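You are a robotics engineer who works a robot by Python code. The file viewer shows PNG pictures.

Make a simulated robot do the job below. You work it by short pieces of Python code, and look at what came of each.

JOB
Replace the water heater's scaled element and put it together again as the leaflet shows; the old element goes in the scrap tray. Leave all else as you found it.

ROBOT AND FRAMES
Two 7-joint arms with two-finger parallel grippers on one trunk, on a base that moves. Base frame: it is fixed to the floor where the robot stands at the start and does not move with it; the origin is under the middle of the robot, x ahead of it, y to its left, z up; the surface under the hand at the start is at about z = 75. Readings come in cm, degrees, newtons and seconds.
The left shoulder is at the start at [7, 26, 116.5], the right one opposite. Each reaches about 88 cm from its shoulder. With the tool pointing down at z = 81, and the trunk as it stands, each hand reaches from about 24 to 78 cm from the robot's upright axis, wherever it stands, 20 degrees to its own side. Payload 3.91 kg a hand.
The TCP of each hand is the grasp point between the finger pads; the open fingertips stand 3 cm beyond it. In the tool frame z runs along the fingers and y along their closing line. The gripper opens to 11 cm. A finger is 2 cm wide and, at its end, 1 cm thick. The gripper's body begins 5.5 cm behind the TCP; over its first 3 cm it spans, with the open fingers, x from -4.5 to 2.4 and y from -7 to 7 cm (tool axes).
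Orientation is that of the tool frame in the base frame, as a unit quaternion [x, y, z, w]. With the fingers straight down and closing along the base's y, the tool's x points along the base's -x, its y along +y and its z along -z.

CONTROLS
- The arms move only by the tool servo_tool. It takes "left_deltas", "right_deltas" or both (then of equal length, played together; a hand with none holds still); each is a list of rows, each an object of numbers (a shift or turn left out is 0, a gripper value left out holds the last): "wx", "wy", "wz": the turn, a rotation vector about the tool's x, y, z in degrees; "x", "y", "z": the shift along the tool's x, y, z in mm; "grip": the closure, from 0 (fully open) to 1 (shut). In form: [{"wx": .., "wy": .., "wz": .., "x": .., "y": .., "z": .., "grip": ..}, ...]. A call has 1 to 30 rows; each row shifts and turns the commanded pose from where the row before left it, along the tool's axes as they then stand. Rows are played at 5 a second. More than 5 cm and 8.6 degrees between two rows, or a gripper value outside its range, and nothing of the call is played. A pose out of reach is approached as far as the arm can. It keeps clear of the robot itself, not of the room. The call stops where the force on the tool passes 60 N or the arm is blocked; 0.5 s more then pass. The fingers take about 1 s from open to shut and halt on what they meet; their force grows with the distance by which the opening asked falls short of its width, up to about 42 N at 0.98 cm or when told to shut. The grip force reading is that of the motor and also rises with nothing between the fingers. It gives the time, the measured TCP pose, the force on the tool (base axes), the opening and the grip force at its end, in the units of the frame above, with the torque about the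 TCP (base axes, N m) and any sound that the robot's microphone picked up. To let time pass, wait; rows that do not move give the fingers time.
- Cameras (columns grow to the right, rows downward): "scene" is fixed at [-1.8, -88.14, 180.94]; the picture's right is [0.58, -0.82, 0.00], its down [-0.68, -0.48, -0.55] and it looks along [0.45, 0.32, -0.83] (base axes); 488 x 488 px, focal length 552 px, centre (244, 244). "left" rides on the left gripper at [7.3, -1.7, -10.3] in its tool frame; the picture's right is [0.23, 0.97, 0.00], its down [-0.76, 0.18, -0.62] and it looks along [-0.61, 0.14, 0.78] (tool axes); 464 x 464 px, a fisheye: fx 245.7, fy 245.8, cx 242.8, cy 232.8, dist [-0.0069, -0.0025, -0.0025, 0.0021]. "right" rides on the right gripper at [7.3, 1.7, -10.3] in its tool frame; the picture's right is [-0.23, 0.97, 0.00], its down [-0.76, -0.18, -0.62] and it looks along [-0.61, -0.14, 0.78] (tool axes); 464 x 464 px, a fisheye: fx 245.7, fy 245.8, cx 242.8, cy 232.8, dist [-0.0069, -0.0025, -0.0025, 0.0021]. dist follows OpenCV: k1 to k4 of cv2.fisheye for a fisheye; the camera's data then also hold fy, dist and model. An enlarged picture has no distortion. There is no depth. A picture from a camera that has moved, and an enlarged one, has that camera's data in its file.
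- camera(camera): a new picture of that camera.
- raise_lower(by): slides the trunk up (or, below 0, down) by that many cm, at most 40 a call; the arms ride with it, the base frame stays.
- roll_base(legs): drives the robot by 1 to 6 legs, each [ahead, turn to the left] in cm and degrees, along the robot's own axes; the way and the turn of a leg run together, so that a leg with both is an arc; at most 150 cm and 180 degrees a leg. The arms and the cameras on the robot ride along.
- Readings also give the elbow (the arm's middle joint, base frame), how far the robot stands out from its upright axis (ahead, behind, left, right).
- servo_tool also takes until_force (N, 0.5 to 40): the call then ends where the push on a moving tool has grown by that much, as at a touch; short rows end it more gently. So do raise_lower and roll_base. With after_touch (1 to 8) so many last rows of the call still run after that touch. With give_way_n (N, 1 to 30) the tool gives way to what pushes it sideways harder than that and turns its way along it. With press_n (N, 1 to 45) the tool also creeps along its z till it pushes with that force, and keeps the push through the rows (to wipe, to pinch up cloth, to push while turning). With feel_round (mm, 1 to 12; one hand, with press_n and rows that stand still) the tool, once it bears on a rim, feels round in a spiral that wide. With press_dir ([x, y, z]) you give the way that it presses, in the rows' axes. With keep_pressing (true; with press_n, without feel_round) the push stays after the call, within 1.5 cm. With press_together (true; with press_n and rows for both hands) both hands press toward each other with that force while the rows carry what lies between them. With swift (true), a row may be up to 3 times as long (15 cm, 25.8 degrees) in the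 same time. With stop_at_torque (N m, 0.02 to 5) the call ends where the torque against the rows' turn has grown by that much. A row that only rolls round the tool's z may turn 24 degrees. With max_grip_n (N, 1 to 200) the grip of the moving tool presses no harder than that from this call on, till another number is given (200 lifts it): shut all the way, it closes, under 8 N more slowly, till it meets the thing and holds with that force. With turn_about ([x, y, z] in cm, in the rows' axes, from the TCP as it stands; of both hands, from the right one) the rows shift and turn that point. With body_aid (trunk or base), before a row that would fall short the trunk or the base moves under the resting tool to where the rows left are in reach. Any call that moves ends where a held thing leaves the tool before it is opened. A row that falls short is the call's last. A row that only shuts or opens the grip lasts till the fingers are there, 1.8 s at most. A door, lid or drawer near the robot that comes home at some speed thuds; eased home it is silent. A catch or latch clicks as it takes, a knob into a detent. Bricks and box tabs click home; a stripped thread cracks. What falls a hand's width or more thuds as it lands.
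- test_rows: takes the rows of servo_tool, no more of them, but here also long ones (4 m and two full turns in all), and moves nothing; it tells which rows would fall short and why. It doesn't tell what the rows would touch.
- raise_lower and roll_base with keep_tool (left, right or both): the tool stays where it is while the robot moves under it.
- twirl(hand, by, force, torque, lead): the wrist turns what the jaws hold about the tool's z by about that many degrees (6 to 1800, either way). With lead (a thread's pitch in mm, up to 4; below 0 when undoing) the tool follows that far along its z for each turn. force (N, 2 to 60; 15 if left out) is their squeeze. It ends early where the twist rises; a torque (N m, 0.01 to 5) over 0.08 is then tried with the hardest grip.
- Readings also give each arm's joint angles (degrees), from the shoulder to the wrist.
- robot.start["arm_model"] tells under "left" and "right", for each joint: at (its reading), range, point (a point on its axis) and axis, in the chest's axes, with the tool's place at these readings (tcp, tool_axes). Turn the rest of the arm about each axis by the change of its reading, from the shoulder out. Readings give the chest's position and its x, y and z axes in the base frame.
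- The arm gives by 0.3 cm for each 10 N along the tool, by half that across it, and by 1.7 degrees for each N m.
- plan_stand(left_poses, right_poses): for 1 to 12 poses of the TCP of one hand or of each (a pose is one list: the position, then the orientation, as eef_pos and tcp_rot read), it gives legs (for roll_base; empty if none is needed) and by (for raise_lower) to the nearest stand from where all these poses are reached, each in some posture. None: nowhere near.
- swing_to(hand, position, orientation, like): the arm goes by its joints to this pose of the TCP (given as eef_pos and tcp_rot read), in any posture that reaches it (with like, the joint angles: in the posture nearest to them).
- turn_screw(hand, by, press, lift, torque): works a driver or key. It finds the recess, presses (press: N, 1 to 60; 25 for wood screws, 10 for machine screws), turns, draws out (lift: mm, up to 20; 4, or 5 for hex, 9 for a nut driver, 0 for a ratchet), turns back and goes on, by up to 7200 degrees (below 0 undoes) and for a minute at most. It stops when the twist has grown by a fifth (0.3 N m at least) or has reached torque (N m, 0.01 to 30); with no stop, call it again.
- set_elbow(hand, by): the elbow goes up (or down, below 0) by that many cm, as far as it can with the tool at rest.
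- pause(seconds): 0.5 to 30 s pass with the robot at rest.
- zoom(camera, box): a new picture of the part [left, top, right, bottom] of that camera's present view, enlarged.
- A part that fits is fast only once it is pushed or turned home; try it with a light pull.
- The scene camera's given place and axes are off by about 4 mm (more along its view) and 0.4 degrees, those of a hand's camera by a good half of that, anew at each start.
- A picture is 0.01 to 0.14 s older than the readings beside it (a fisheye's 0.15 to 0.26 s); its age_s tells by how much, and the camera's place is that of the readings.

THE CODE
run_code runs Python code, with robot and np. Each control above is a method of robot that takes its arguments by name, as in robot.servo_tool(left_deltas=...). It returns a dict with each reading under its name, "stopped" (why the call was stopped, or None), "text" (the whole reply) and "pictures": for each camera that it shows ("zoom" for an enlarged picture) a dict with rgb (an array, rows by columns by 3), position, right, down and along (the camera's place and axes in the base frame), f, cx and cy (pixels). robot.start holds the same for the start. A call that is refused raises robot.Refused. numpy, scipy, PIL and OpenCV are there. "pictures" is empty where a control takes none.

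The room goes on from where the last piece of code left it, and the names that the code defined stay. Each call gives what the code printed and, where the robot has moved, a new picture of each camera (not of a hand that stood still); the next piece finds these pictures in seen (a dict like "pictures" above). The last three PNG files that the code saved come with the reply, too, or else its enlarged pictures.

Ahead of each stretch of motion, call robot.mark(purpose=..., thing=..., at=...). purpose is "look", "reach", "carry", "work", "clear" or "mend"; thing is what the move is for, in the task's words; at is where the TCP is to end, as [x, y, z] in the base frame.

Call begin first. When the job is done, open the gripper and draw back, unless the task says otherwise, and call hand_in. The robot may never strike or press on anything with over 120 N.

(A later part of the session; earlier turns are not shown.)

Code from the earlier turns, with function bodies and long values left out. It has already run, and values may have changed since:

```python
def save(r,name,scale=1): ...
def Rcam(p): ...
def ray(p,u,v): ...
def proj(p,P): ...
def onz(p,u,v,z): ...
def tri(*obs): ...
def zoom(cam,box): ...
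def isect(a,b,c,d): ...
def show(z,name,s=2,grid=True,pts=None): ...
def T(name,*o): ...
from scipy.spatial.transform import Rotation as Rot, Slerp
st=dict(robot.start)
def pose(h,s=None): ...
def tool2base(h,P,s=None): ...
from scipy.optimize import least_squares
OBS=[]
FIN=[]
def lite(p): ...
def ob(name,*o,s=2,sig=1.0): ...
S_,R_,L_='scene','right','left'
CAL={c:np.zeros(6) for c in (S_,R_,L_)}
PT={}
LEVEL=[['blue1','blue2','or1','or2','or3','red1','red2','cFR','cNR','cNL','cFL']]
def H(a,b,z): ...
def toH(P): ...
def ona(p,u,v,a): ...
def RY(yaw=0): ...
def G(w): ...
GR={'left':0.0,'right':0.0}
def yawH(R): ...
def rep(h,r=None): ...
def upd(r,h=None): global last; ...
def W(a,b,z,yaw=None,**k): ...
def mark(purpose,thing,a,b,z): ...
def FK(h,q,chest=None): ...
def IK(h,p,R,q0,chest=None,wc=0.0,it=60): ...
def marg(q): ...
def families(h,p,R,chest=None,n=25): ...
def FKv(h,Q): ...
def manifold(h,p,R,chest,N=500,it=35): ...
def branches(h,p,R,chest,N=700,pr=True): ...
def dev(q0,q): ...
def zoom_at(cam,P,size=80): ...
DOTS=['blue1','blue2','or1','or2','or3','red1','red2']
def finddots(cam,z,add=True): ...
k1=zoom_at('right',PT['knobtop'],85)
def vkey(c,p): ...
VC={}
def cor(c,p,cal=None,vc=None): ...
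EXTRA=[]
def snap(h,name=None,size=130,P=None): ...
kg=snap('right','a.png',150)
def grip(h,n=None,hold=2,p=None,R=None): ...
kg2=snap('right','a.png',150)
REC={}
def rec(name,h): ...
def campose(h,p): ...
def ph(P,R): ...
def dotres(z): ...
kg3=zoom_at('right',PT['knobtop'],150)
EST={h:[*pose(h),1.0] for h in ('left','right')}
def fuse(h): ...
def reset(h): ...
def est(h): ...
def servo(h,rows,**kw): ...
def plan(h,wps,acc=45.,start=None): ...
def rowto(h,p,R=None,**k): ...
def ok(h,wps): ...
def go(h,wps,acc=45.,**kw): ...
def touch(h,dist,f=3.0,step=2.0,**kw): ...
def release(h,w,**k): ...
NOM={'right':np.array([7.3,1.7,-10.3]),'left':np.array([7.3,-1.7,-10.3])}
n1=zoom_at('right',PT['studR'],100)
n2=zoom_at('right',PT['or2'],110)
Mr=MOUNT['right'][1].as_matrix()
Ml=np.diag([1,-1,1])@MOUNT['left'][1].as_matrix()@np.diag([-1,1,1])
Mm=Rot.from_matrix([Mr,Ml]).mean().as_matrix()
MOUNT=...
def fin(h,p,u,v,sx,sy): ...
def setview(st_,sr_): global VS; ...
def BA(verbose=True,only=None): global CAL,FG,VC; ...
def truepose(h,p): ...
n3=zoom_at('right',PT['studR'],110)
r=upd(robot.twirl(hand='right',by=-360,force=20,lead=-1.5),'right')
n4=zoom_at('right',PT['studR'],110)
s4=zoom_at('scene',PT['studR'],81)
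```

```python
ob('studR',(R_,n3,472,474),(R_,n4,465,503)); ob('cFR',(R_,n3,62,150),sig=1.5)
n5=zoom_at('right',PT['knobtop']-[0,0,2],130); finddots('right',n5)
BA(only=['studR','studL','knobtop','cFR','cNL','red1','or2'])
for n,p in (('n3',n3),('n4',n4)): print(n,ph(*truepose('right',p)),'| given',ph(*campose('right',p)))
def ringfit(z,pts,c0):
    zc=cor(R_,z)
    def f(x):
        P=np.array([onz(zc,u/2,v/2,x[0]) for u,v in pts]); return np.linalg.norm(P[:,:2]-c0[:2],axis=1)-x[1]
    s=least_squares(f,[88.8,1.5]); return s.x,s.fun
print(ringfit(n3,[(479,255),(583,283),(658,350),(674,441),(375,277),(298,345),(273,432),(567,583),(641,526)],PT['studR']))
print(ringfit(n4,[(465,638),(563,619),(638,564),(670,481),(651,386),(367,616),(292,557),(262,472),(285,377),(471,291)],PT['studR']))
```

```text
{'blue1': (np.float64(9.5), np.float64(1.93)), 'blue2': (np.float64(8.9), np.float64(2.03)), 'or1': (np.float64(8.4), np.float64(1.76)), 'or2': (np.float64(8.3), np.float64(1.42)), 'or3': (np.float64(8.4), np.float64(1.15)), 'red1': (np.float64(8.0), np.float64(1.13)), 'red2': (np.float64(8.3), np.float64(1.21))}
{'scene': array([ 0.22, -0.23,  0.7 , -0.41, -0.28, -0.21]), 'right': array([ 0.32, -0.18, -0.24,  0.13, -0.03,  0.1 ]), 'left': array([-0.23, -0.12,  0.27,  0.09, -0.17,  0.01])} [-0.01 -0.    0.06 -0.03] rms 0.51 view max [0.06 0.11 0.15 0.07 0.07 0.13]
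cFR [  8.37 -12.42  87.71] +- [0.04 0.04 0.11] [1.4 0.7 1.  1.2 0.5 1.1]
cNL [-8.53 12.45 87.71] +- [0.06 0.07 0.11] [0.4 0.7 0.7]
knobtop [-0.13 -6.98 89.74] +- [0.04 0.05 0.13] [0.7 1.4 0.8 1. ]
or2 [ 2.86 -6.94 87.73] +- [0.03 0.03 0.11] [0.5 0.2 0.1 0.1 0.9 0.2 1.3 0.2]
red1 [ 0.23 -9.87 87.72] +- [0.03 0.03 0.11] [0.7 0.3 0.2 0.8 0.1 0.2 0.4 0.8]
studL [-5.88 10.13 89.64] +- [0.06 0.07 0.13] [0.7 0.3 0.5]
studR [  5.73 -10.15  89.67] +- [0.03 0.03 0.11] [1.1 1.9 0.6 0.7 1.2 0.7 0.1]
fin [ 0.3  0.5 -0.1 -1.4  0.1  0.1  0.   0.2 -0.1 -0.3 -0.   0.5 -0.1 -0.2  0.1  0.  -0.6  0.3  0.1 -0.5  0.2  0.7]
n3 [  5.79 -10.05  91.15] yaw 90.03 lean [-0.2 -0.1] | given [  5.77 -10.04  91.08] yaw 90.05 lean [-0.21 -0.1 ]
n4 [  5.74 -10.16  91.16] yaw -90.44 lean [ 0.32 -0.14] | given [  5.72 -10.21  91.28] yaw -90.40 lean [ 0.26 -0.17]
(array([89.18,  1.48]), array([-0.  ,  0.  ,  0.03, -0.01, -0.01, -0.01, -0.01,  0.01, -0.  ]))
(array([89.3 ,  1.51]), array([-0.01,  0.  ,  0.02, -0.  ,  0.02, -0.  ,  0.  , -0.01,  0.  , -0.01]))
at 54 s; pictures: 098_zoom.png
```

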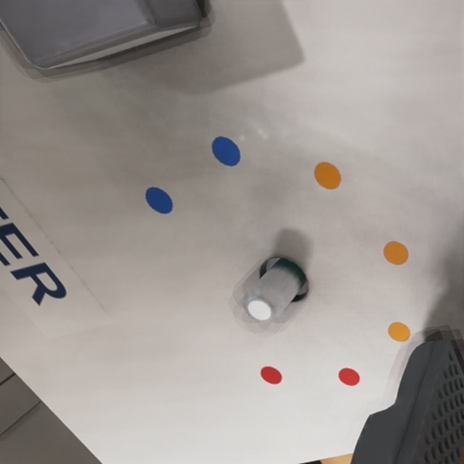

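```python
import datetime; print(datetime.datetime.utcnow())
mark('work','right thumb nut',5.75,-10.17,91.8)
r=upd(robot.twirl(hand='right',by=-1800,force=20,lead=-1.25),'right'); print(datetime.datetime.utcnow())
n6=zoom_at('right',PT['studR'],110); show(n6,'a.png'); s4=zoom_at('scene',PT['studR'],81); show(s4,'c.png')
```

```text
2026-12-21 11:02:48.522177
right t=127.3 H=[  5.76 -10.26  91.56] yaw=-30.1 lean=[-0.08  0.83] F=[ 1.04  0.47 -0.2 ] T=[-0.02  0.05 -0.03] w=4.52 gf=0.0 stop=None q=[83.0, 29.5, -106.8, 95.3, -69.6, -7.7, -165.7]
    ['fingers rolled: -960.0', 'strokes: 6']
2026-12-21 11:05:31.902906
at 127 s; pictures: scene, right, a.png, c.png
```

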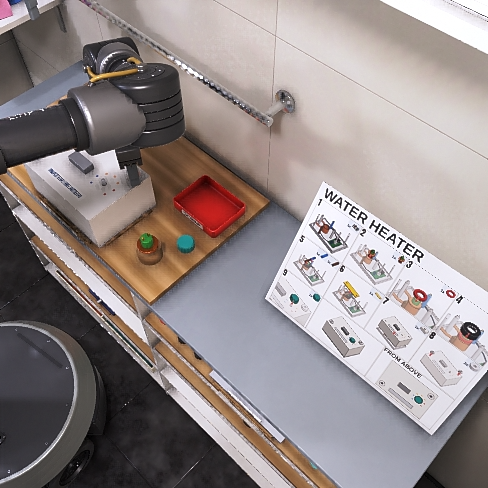

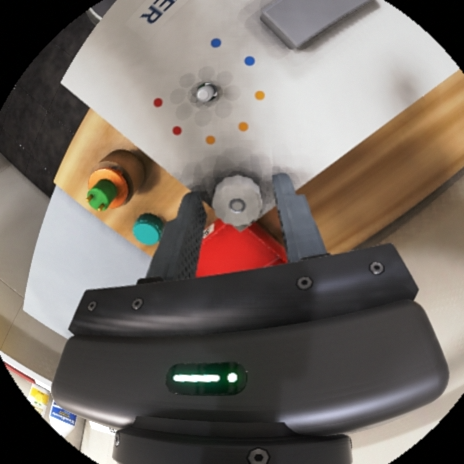

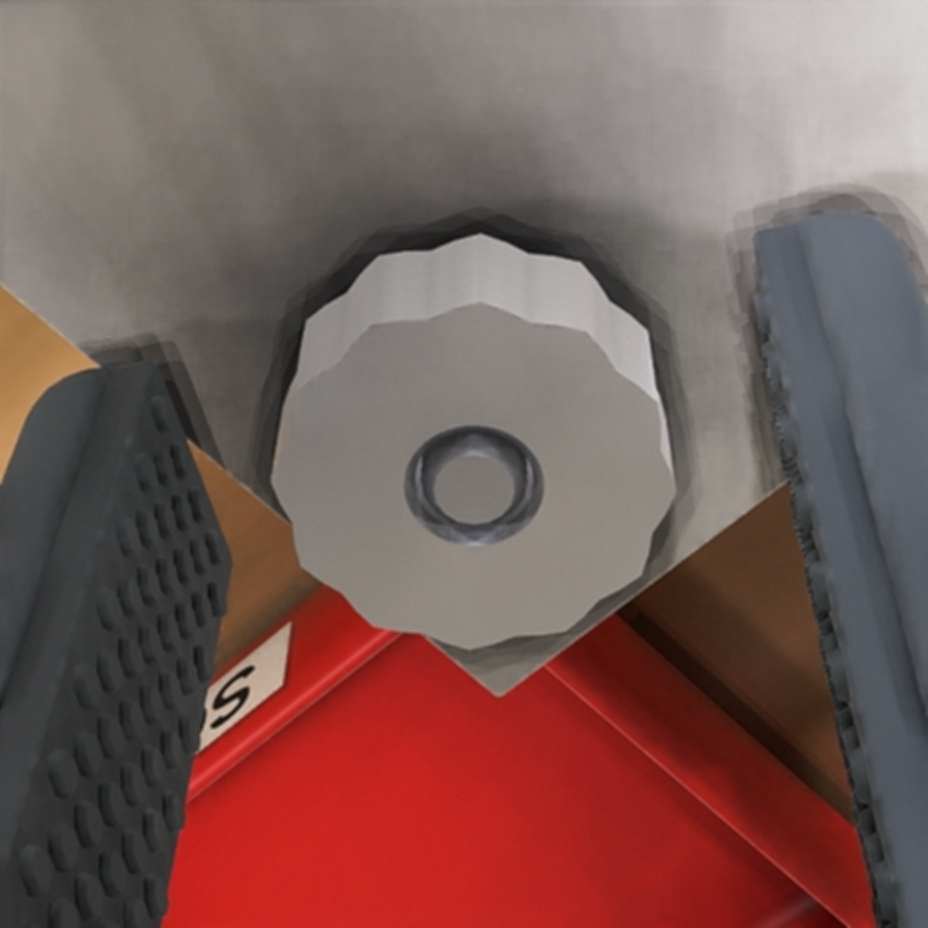

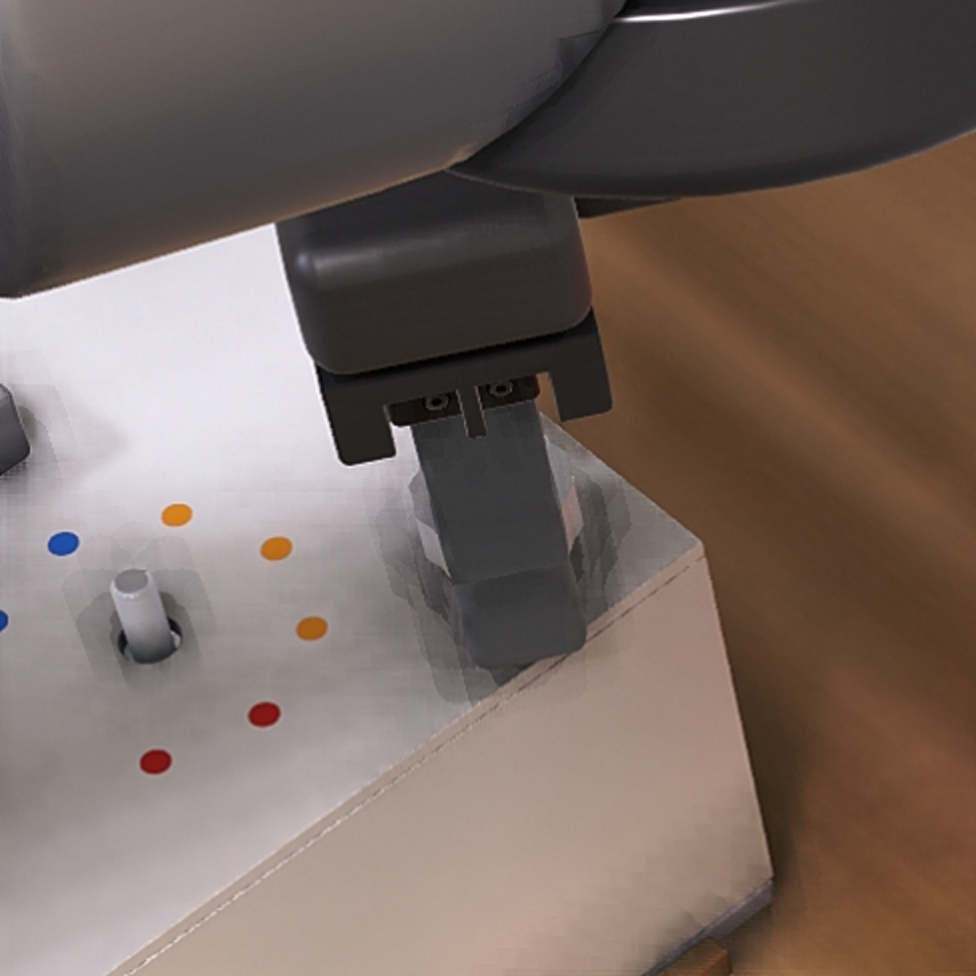

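```python
print(r['text'][-300:])
print(ringfit(n6,[(470,650),(568,632),(643,575),(677,490),(658,400),(372,628),(298,568),(270,480),(292,387),(479,302)],PT['studR']))
r=upd(robot.twirl(hand='right',by=-1800,force=20,lead=-1.25),'right')
n6=zoom_at('right',PT['studR'],110); show(n6,'a.png'); s4=zoom_at('scene',PT['studR'],81); show(s4,'c.png')
```

```text
]
right_elbow: [41.23, -42.22, 126.55]
trunk travel left (down, up): [-82.5, 11.5]
robot x, y, heading: [0.1, 0.02, -0.1]
stands out: [65.8, 28.4, 38.8, 49.7]
chest position: [0.03, 0.05, 131.48]
chest axes: [[1.0, 0.0, -0.0002], [0.0, 1.0, 0.0], [0.0002, 0.0, 1.0]]
fingers rolled: -960.0
strokes: 6
(array([89.76,  1.51]), array([-0.01,  0.02,  0.03,  0.04,  0.04, -0.02, -0.02, -0.05, -0.01, -0.01]))
right t=144.6 H=[  5.75 -10.23  92.18] yaw=-39.7 lean=[-0.12  0.86] F=[ 1.02 -0.65 -0.5 ] T=[-0.01 -0.01  0.02] w=2.92 gf=20.4 stop=it has come off its thread and is still held q=[84.1, 29.5, -107.4, 95.9, -69.4, -6.9, -155.5]
    ['fingers rolled: -170.0', 'strokes: 2', 'stopped: it has come off its thread and is still held']
at 145 s; pictures: scene, right, a.png, c.png
```

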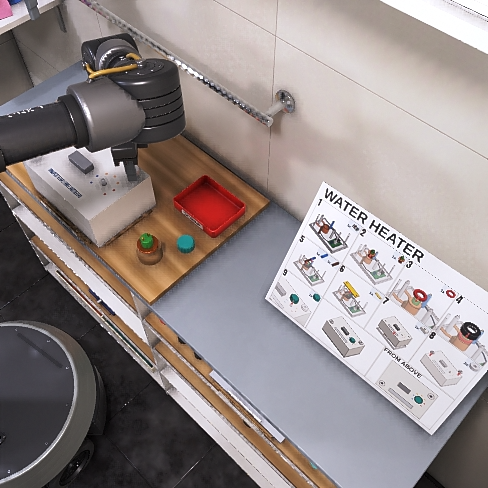

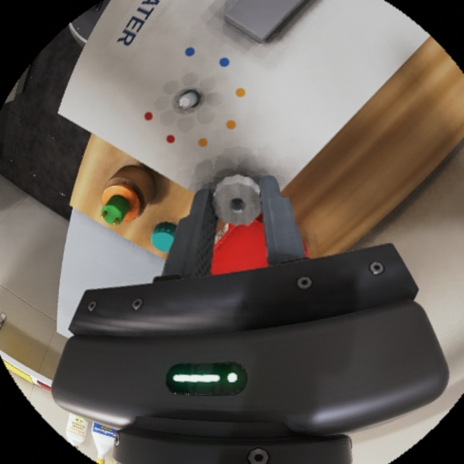

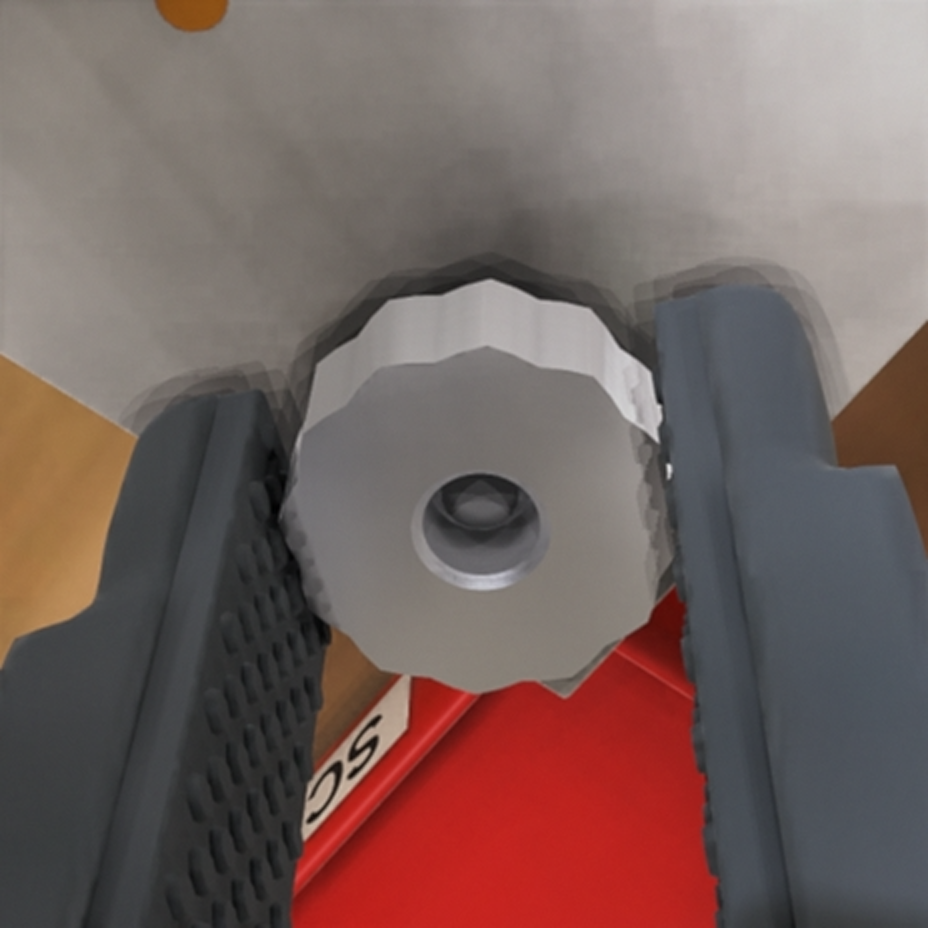

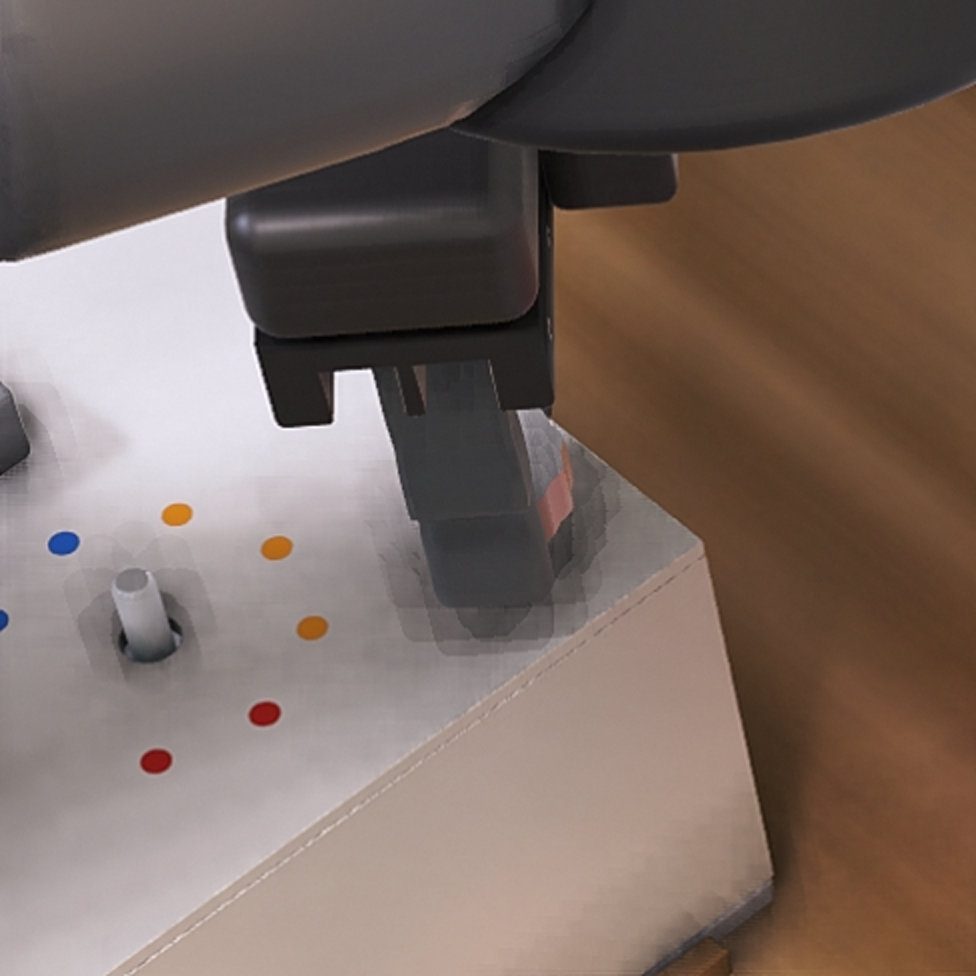

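```python
reset('right'); GR['right']=1.0
rec('nutR_free','right'); nR_free=n6
mark('carry','right thumb nut',-6,-27.5,80.3)
p,R=est('right')
go('right',[dict(p=p+[0,0,1.6],v=4,r=0.5),dict(p=p+[0,0,3.3],v=10,r=1.5),W(-6,-27.5,94,-90,r=6),W(-6,-27.5,81.2)])
_servo=servo
def touch(h,dist,f=3.0,step=2.0,**kw):
    p0,R0_,v=EST[h]; n=int(np.ceil(dist*10/step)); r=servo(h,[{'z':dist*10/n}]*n,until_force=f,**kw)
    if r['stopped']:
        pm,Rm=pose(h); ax=R0_.apply([0,0,1]); EST[h]=[p0+ax*((pm-p0)@ax),R0_,v]; fuse(h); print('    est',ph(*est(h)))
    return r
touch('right',1.8,2.5)
z=snap('right','a.png',200)
```

```text
right t=148.1 H=[ -6.07 -27.58  81.31] yaw=-90.0 lean=[-0.25  0.06] F=[-0.34  0.25 -0.1 ] T=[-0.05  0.04 -0.01] w=2.83 gf=40.8 stop=None q=[67.3, 54.9, -112.4, 107.9, -53.5, -24.0, -123.3]
    ["right joints allow a turn about the tool's z of: [300.0, -50.0]"]
    est [ -6.04 -27.54  81.26] yaw -89.99 lean [-0.13  0.03]
right t=149.9 H=[ -5.99 -27.65  80.45] yaw=-90.0 lean=[-0.41  0.05] F=[0.23 0.44 0.2 ] T=[-0.01 -0.03 -0.02] w=2.83 gf=40.9 stop=stopped in row 7 (right hand): the force on the tool changed by as much as was asked; the commanded pose now lies on the row's line, as far along as the tool got q=[66.0, 54.4, -112.4, 106.4, -52.2, -24.0, -124.4]
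    ["right joints allow a turn about the tool's z of: [300.0, -50.0]", "stopped in row 7 (right hand): the force on the tool changed by as much as was asked; the commanded pose now lies on the row's line, as far along as the tool got"]
    est [ -5.99 -27.65  80.45] yaw -89.98 lean [-0.41  0.05]
    est [ -6.02 -27.59  80.45] yaw -89.99 lean [-0.25  0.04]
at 150 s; pictures: scene, right, a.png
```

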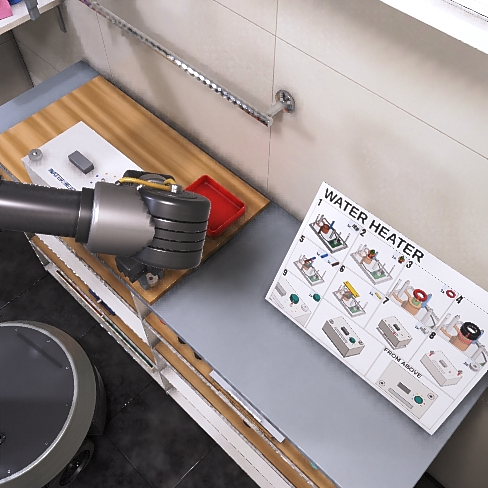

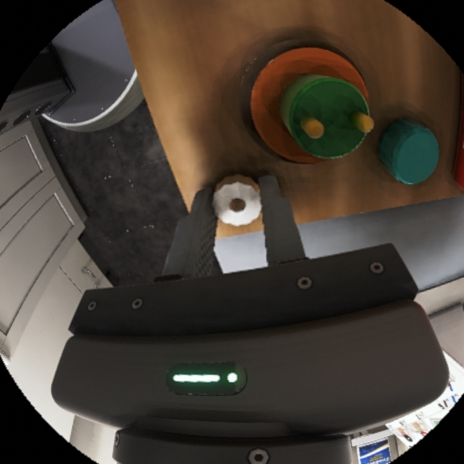

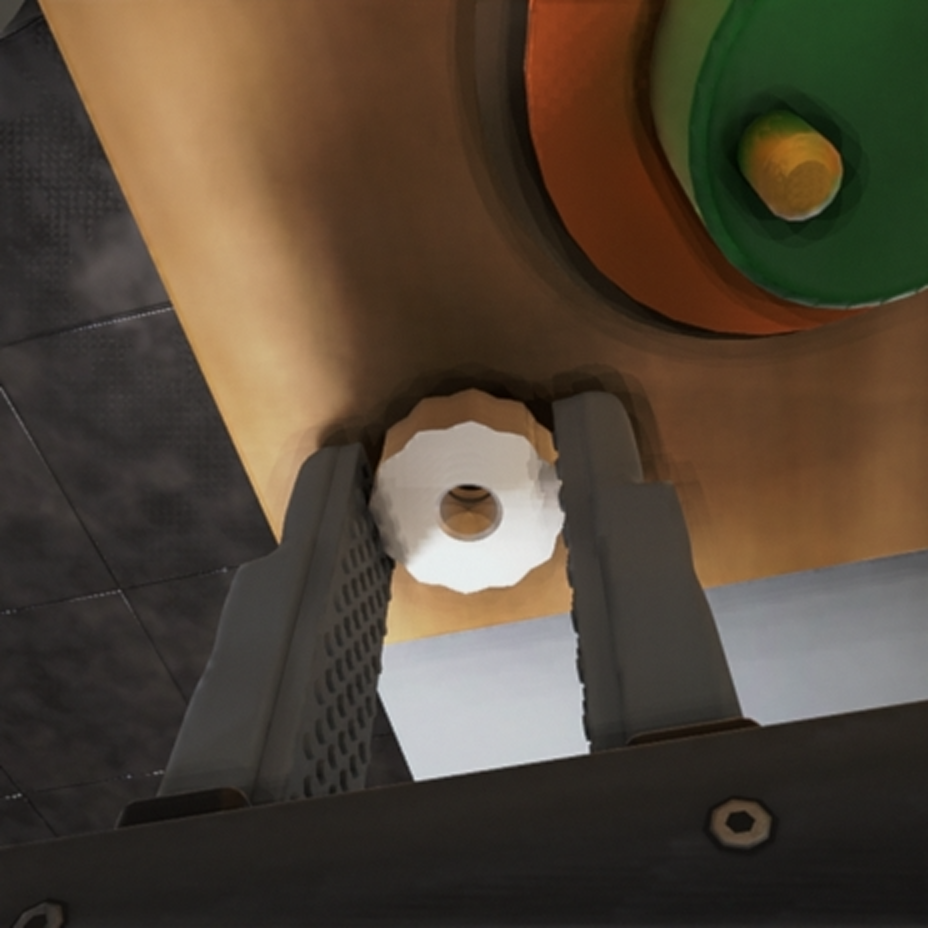

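```python
REC['nutR_off']=(*est('right'),2.83)
e1=zoom_at('right',(PT['pinN']+PT['pinF'])/2,130); show(cor(R_,e1),'b.png',pts=[PT['pinN'],PT['pinF']])
mark('clear','right thumb nut',-3,-28,96)
release('right',4.4)
go('right',[W(-6,-27.6,90,v=14,r=4),W(-3,-28,96,w=5.5)])
reset('left')
mark('reach','left thumb nut',-5.88,10.13,93.5)
go('left',[W(-5.88,10.13,98,-90,w=4.5,r=4),W(-5.88,10.13,93.5)])
m1=zoom_at('left',PT['studL'],100); show(cor(L_,m1),'a.png',pts=[PT['studL'],PT['cNL']])
m2=zoom_at('left',PT['cFL'],80); show(cor(L_,m2),'c.png',pts=[PT['cFL']])
```

```text
right t=150.7 H=[ -5.9  -27.57  80.19] yaw=-90.0 lean=[-0.41  0.05] F=[-0.64 -0.41 -0.1 ] T=[-0.03  0.05  0.  ] w=4.37 gf=0.0 stop=None q=[66.0, 54.2, -112.4, 106.2, -52.2, -24.0, -124.4]
    ["right joints allow a turn about the tool's z of: [300.0, -50.0]"]
    est [ -5.97 -27.58  80.36] yaw -89.99 lean [-0.3   0.04]
right t=152.9 H=[ -3.09 -27.89  95.89] yaw=-90.0 lean=[ 0.25 -0.06] F=[-0.21  0.07  0.2 ] T=[0.04 0.02 0.01] w=5.78 gf=0.0 stop=None q=[87.5, 60.3, -107.9, 121.8, -73.4, -11.8, -110.8]
    ["right joints allow a turn about the tool's z of: [280.0, -60.0]"]
    est [ -3.03 -27.96  95.96] yaw -89.99 lean [-0.12  0.01]
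left t=157.0 H=[-6.02 10.11 93.34] yaw=-90.1 lean=[-0.03  0.32] F=[0.81 0.64 0.  ] T=[ 0.02 -0.02  0.02] w=4.5 gf=0.0 stop=None q=[97.2, -8.3, -126.7, 99.0, -52.0, 1.6, 96.1]
    ["left joints allow a turn about the tool's z of: [270.0, -80.0]"]
    est [-5.95 10.12 93.41] yaw -90.08 lean [-0.02  0.17]
at 157 s; pictures: scene, right, left, b.png, a.png, c.png
```

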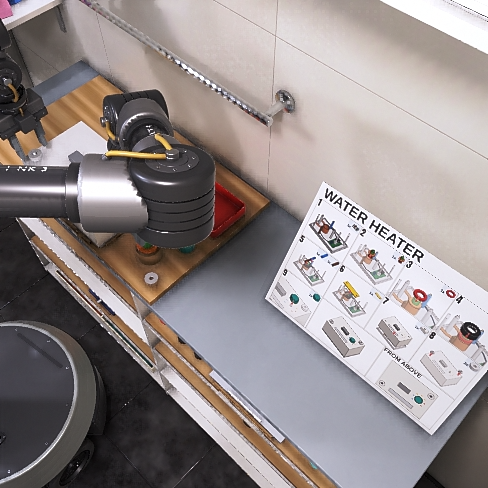

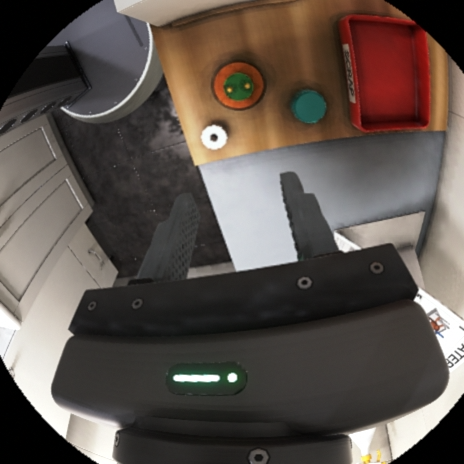

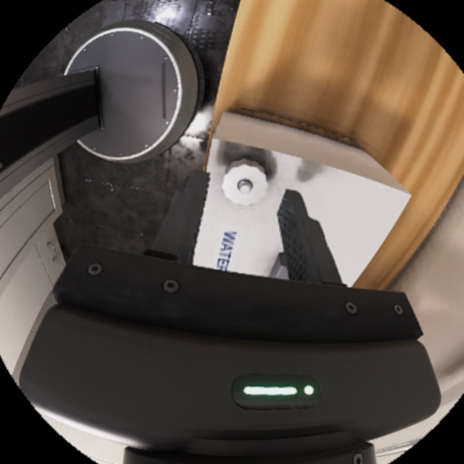

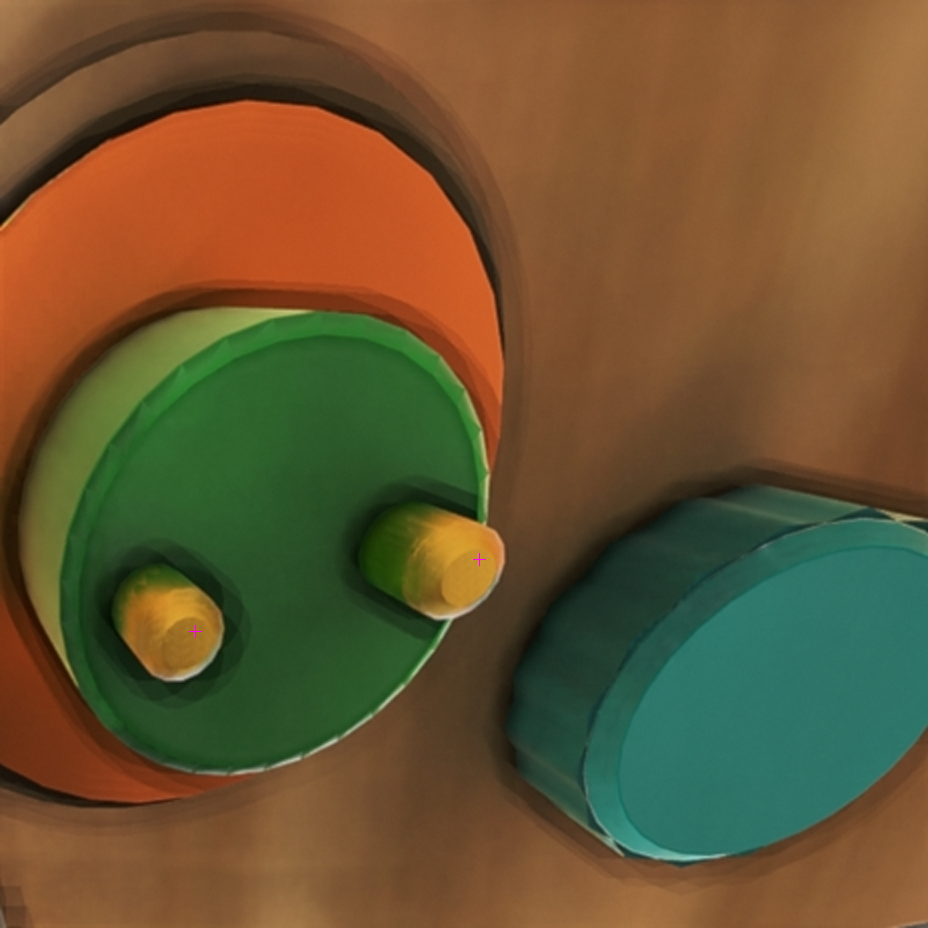

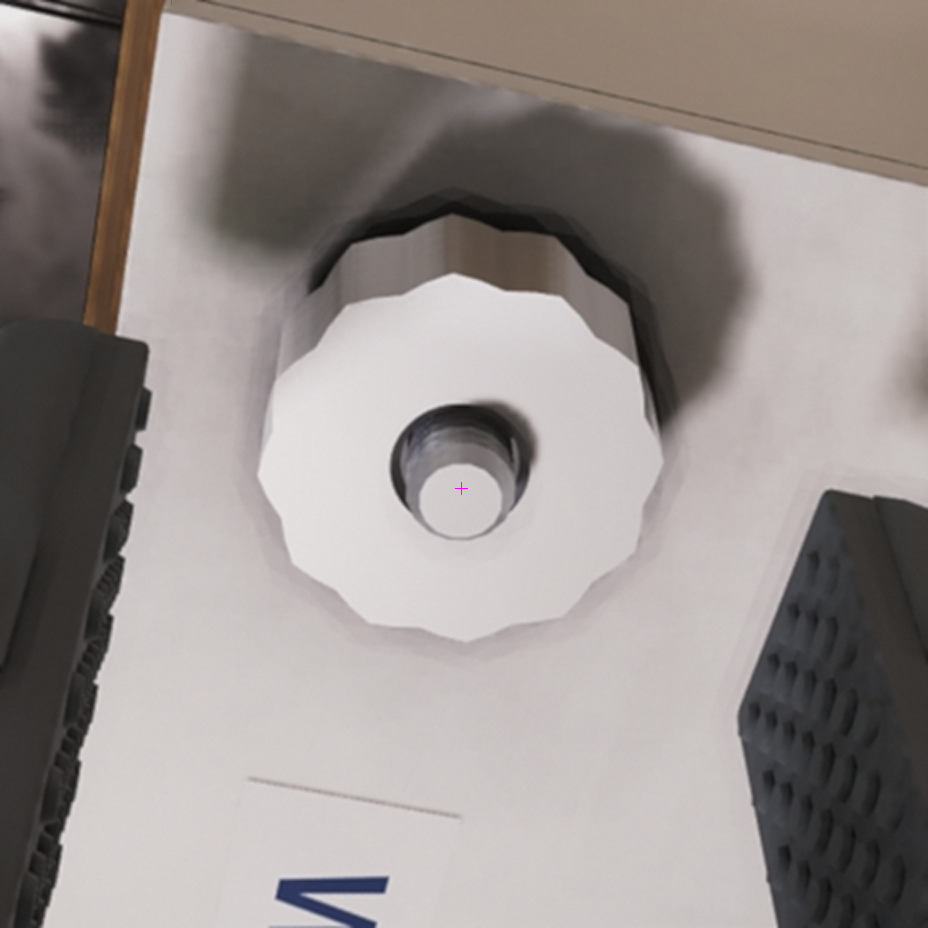

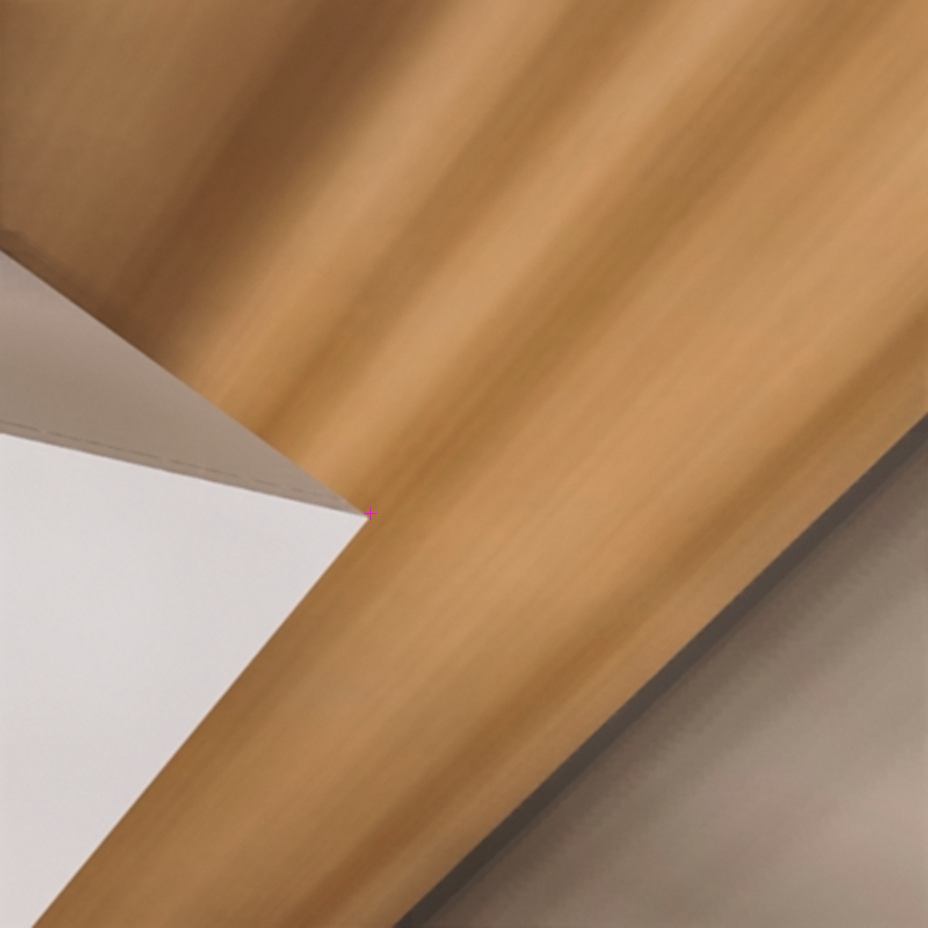

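```python
ob('studL',(L_,m1,460,501)); ob('cNL',(L_,m1,162,11),sig=1.5); ob('cFL',(L_,m2,371,517))
ob('pinN',(R_,e1,183,642),sig=2); ob('pinF',(R_,e1,467,579),sig=2)
fin(L_,m1,150,343,1,-1); fin(L_,m1,826,489,1,1); fin(L_,m1,736,716,-1,1)
BA(only=['studR','studL','pinN','pinF'])
tp_,tR=truepose('left',m1); print(ph(tp_,tR))
d=np.r_[PT['studL'][:2],91.05]-tp_; print(d)
tgt=est('left')[0]+d
mark('reach','left thumb nut',*toH(tgt))
go('left',[dict(p=tgt,R=RY(-90),v=8)])
REC['nutL_on']=(*est('left'),3)
m3=zoom_at('left',PT['studL'],110); show(m3,'a.png')
mark('work','left thumb nut',*toH(tgt+[0,0,1]))
for i in range(3):
    r=upd(robot.twirl(hand='left',by=-1800,force=20,lead=-1.5),'left')
    if r['stopped'] or st['left_gripper_width']<3.3: break
    m4=zoom_at('left',PT['studL'],110); show(m4,'b.png')
m5=zoom_at('left',PT['studL'],110); show(m5,'c.png')
```

```text
{'scene': array([ 0.2 , -0.2 ,  0.66, -0.43, -0.29, -0.2 ]), 'right': array([ 0.33, -0.18, -0.28,  0.14, -0.02,  0.11]), 'left': array([-0.23, -0.12,  0.25,  0.06, -0.18, -0.  ])} [-0.01 -0.    0.07 -0.03] rms 0.51 view max [0.06 0.11 0.15 0.07 0.08 0.13]
pinF [ -0.83 -21.97  84.65] +- [0.05 0.04 0.13] [0.3 0.5 0.2]
pinN [ -2.33 -21.96  84.64] +- [0.04 0.04 0.13] [0.2 0.5 0.2]
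studL [-5.87 10.11 89.7 ] +- [0.04 0.05 0.11] [0.8 0.5 0.7 0.3]
studR [  5.72 -10.17  89.7 ] +- [0.03 0.03 0.1 ] [1.1 1.9 0.6 0.7 1.2 0.8 0.2]
fin [ 0.1  0.7 -0.3 -1.6  0.2  0.1  0.  -0.  -0.2 -0.  -0.2  0.5 -0.1 -0.   0.2  0.  -0.5  0.3  0.  -0.5 -0.   0.5  0.3 -0.3  0.  -0.7 -0.1  0.7]
[-5.87 10.16 93.39] yaw -90.07 lean [-0.18  0.38]
[-0.01 -0.05 -2.34]
left t=158.2 H=[-5.95 10.08 91.11] yaw=-90.1 lean=[0.32 0.03] F=[ 0.04 -0.9   0.6 ] T=[-0.02 -0.   -0.01] w=4.5 gf=0.1 stop=None q=[92.6, -7.3, -125.3, 96.5, -54.3, -1.5, 93.2]
    ["left joints allow a turn about the tool's z of: [270.0, -90.0]"]
    est [-5.96 10.07 91.09] yaw -90.06 lean [0.13 0.01]
left t=230.8 H=[-5.89 10.22 91.58] yaw=-20.0 lean=[-0.07  0.47] F=[-0.99 -0.16  0.  ] T=[ 0.03 -0.02  0.  ] w=4.53 gf=0.1 stop=None q=[74.5, -0.5, -97.2, 91.1, -83.7, -15.6, 152.5]
    ['fingers rolled: -970.0', 'strokes: 6']
left t=274.2 H=[-5.87 10.25 92.23] yaw=-19.9 lean=[-0.77  0.42] F=[-0.1  -0.62 -0.7 ] T=[-0.02  0.03  0.02] w=2.91 gf=20.3 stop=it has come off its thread and is still held q=[78.3, -0.9, -101.7, 92.1, -79.4, -11.5, 154.3]
    ['fingers rolled: -540.0', 'strokes: 4', 'stopped: it has come off its thread and is still held']
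at 274 s; pictures: scene, left, a.png, b.png, c.png
```

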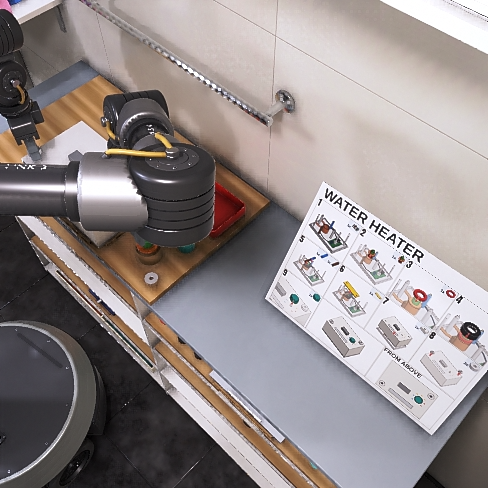

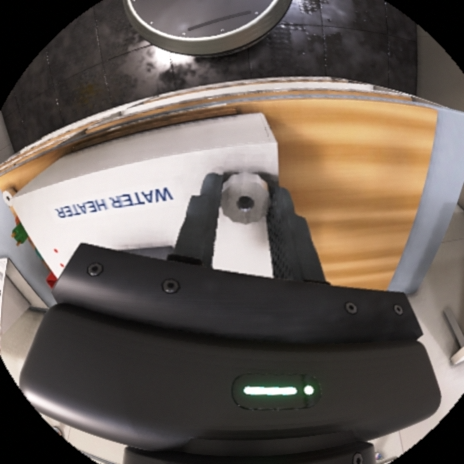

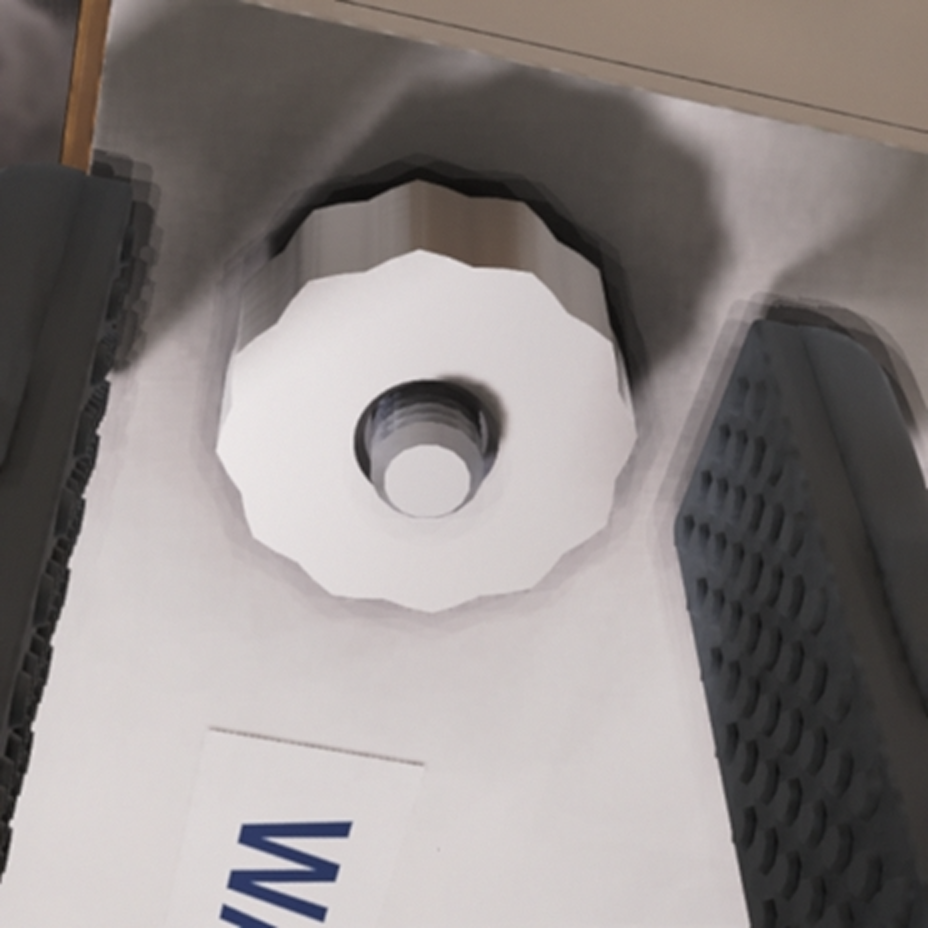

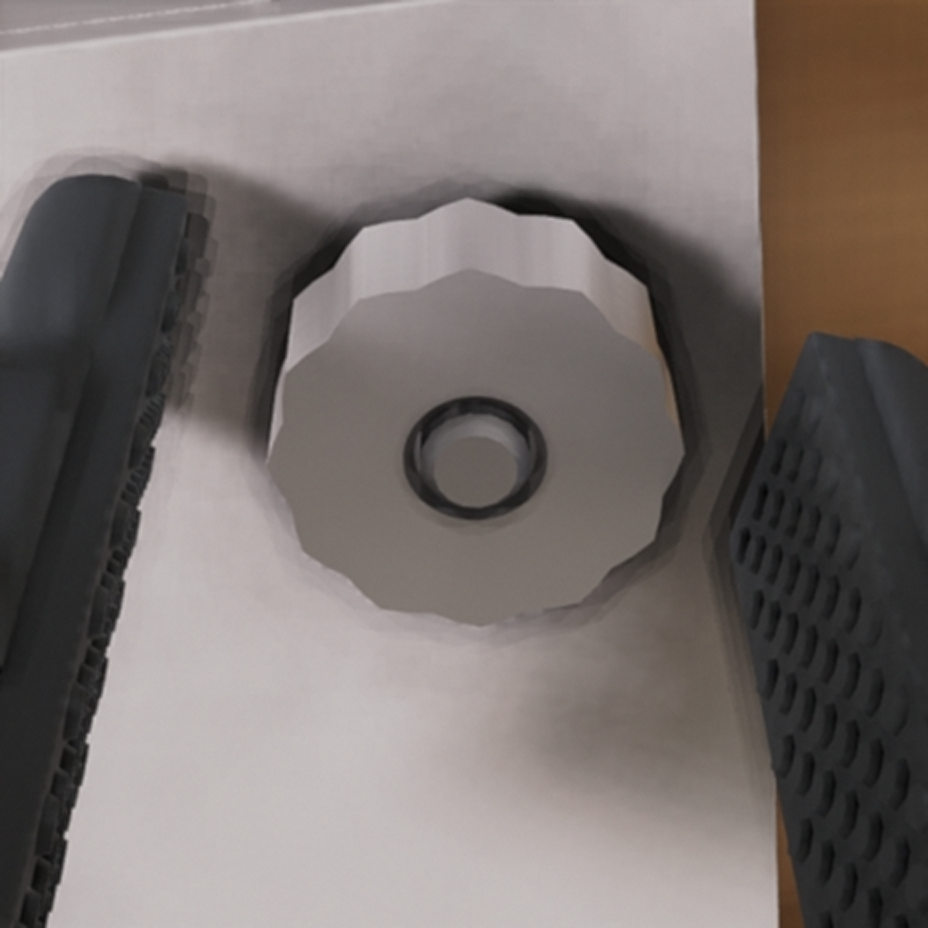

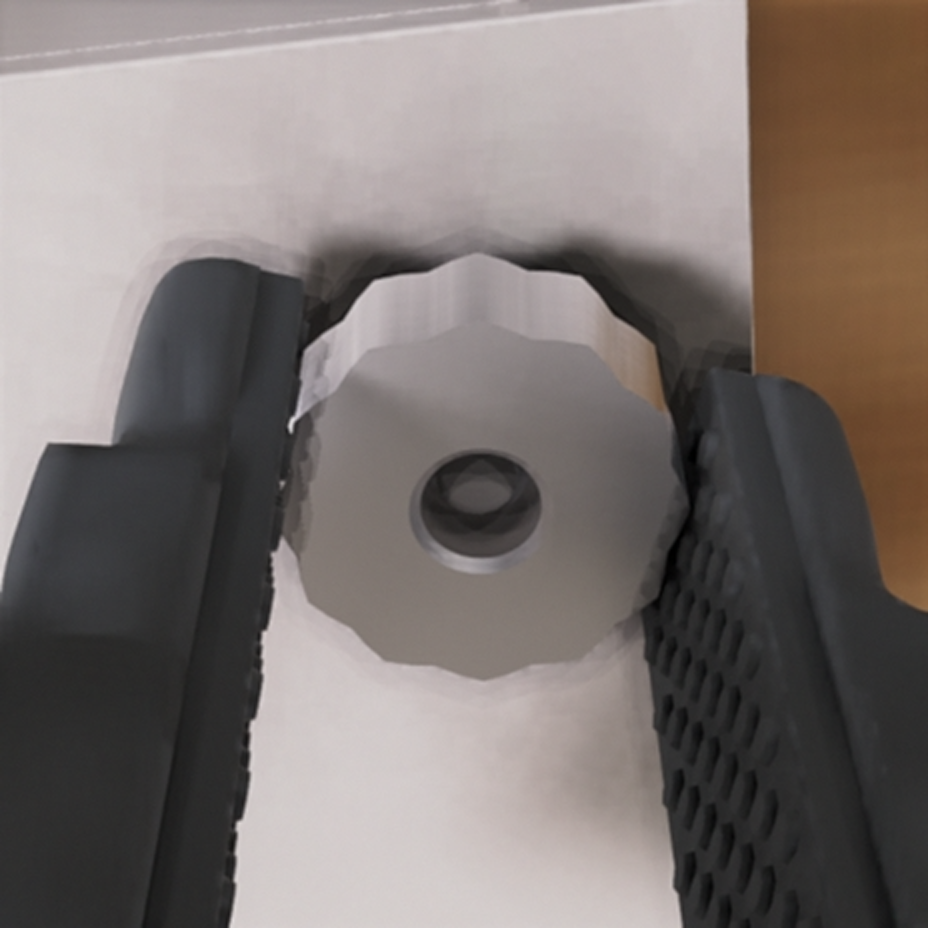

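```python
ob('studL',(L_,m3,427,481),(L_,m4,475,471))
reset('left'); GR['left']=1.0; rec('nutL_free','left')
mark('carry','left thumb nut',-7,21,80.3)
p,R=est('left')
go('left',[dict(p=p+[0,0,1.6],v=4,r=0.5),dict(p=p+[0,0,3.3],v=10,r=1.5),W(-7,21,94,-90,r=5),W(-7,21,81.2)])
touch('left',1.8,2.5)
z=snap('left','a.png',200)
BA(only=['studR','studL','hNR','hNL','hFR','hFL','cFL','cFR','cNL','cNR'])
```

```text
left t=278.2 H=[-7.   21.14 81.16] yaw=-89.7 lean=[0.07 0.09] F=[-0.64  0.2  -0.2 ] T=[ 0.03  0.   -0.01] w=2.85 gf=40.8 stop=None q=[74.8, 10.5, -120.7, 91.7, -56.8, -16.1, 71.8]
    ["left joints allow a turn about the tool's z of: [250.0, -110.0]"]
    est [-7.   21.08 81.18] yaw -89.82 lean [0.04 0.05]
left t=279.9 H=[-6.99 20.9  80.28] yaw=-89.7 lean=[0.07 0.09] F=[-0.34  0.25  0.2 ] T=[0.03 0.02 0.02] w=2.85 gf=40.7 stop=stopped in row 6 (left hand): the force on the tool changed by as much as was asked; the commanded pose now lies on the row's line, as far along as the tool got q=[73.9, 10.1, -120.9, 90.4, -56.4, -16.1, 71.1]
    ["left joints allow a turn about the tool's z of: [250.0, -110.0]", "stopped in row 6 (left hand): the force on the tool changed by as much as was asked; the commanded pose now lies on the row's line, as far along as the tool got"]
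    est [-6.99 20.9  80.28] yaw -89.66 lean [0.07 0.09]
    est [-6.99 21.01 80.28] yaw -89.75 lean [0.05 0.06]
{'scene': array([ 0.27, -0.24,  0.56, -0.41, -0.27, -0.15]), 'right': array([ 0.32, -0.18, -0.28,  0.12, -0.06,  0.14]), 'left': array([-0.24, -0.12,  0.25,  0.04, -0.21, -0.  ])} [-0.01 -0.    0.07 -0.02] rms 0.52 view max [0.15 0.11 0.15 0.06 0.08 0.13]
cFL [ 8.37 12.54 87.75] +- [0.06 0.05 0.1 ] [0.1 0.2 0.3 0.1]
cFR [  8.35 -12.43  87.73] +- [0.04 0.03 0.11] [1.4 0.6 0.9 1.2 0.6 1. ]
cNL [-8.61 12.42 87.74] +- [0.04 0.04 0.1 ] [0.8 0.9 0.4 0.7]
cNR [ -8.57 -12.49  87.74] +- [0.04 0.05 0.11] [0.9 1. ]
hFL [ 1.08  3.94 89.47] +- [0.06 0.07 0.14] [0.5 0.5 0.7]
hFR [ 1.11 -1.89 89.41] +- [0.06 0.07 0.13] [0.4 0.6 0.2]
hNL [-1.37  3.91 89.42] +- [0.06 0.07 0.13] [0.2 0.2 0.5]
hNR [-1.35 -1.88 89.41] +- [0.05 0.06 0.13] [0.7 1.2 0.3]
studL [-5.92 10.12 89.69] +- [0.04 0.04 0.11] [0.8 0.3 0.5 0.5 0.4 0.2]
studR [  5.7  -10.16  89.69] +- [0.03 0.03 0.1 ] [1.1 1.9 0.6 0.6 1.2 0.8 0.1]
fin [ 0.1  0.8 -0.3 -1.5  0.2 -0.  -0.1 -0.1 -0.2 -0.  -0.2  0.5 -0.2  0.   0.1  0.1 -0.5  0.3 -0.1 -0.5 -0.1  0.5  0.2 -0.3  0.  -0.6 -0.1  0.8]
at 280 s; pictures: scene, left, a.png
```

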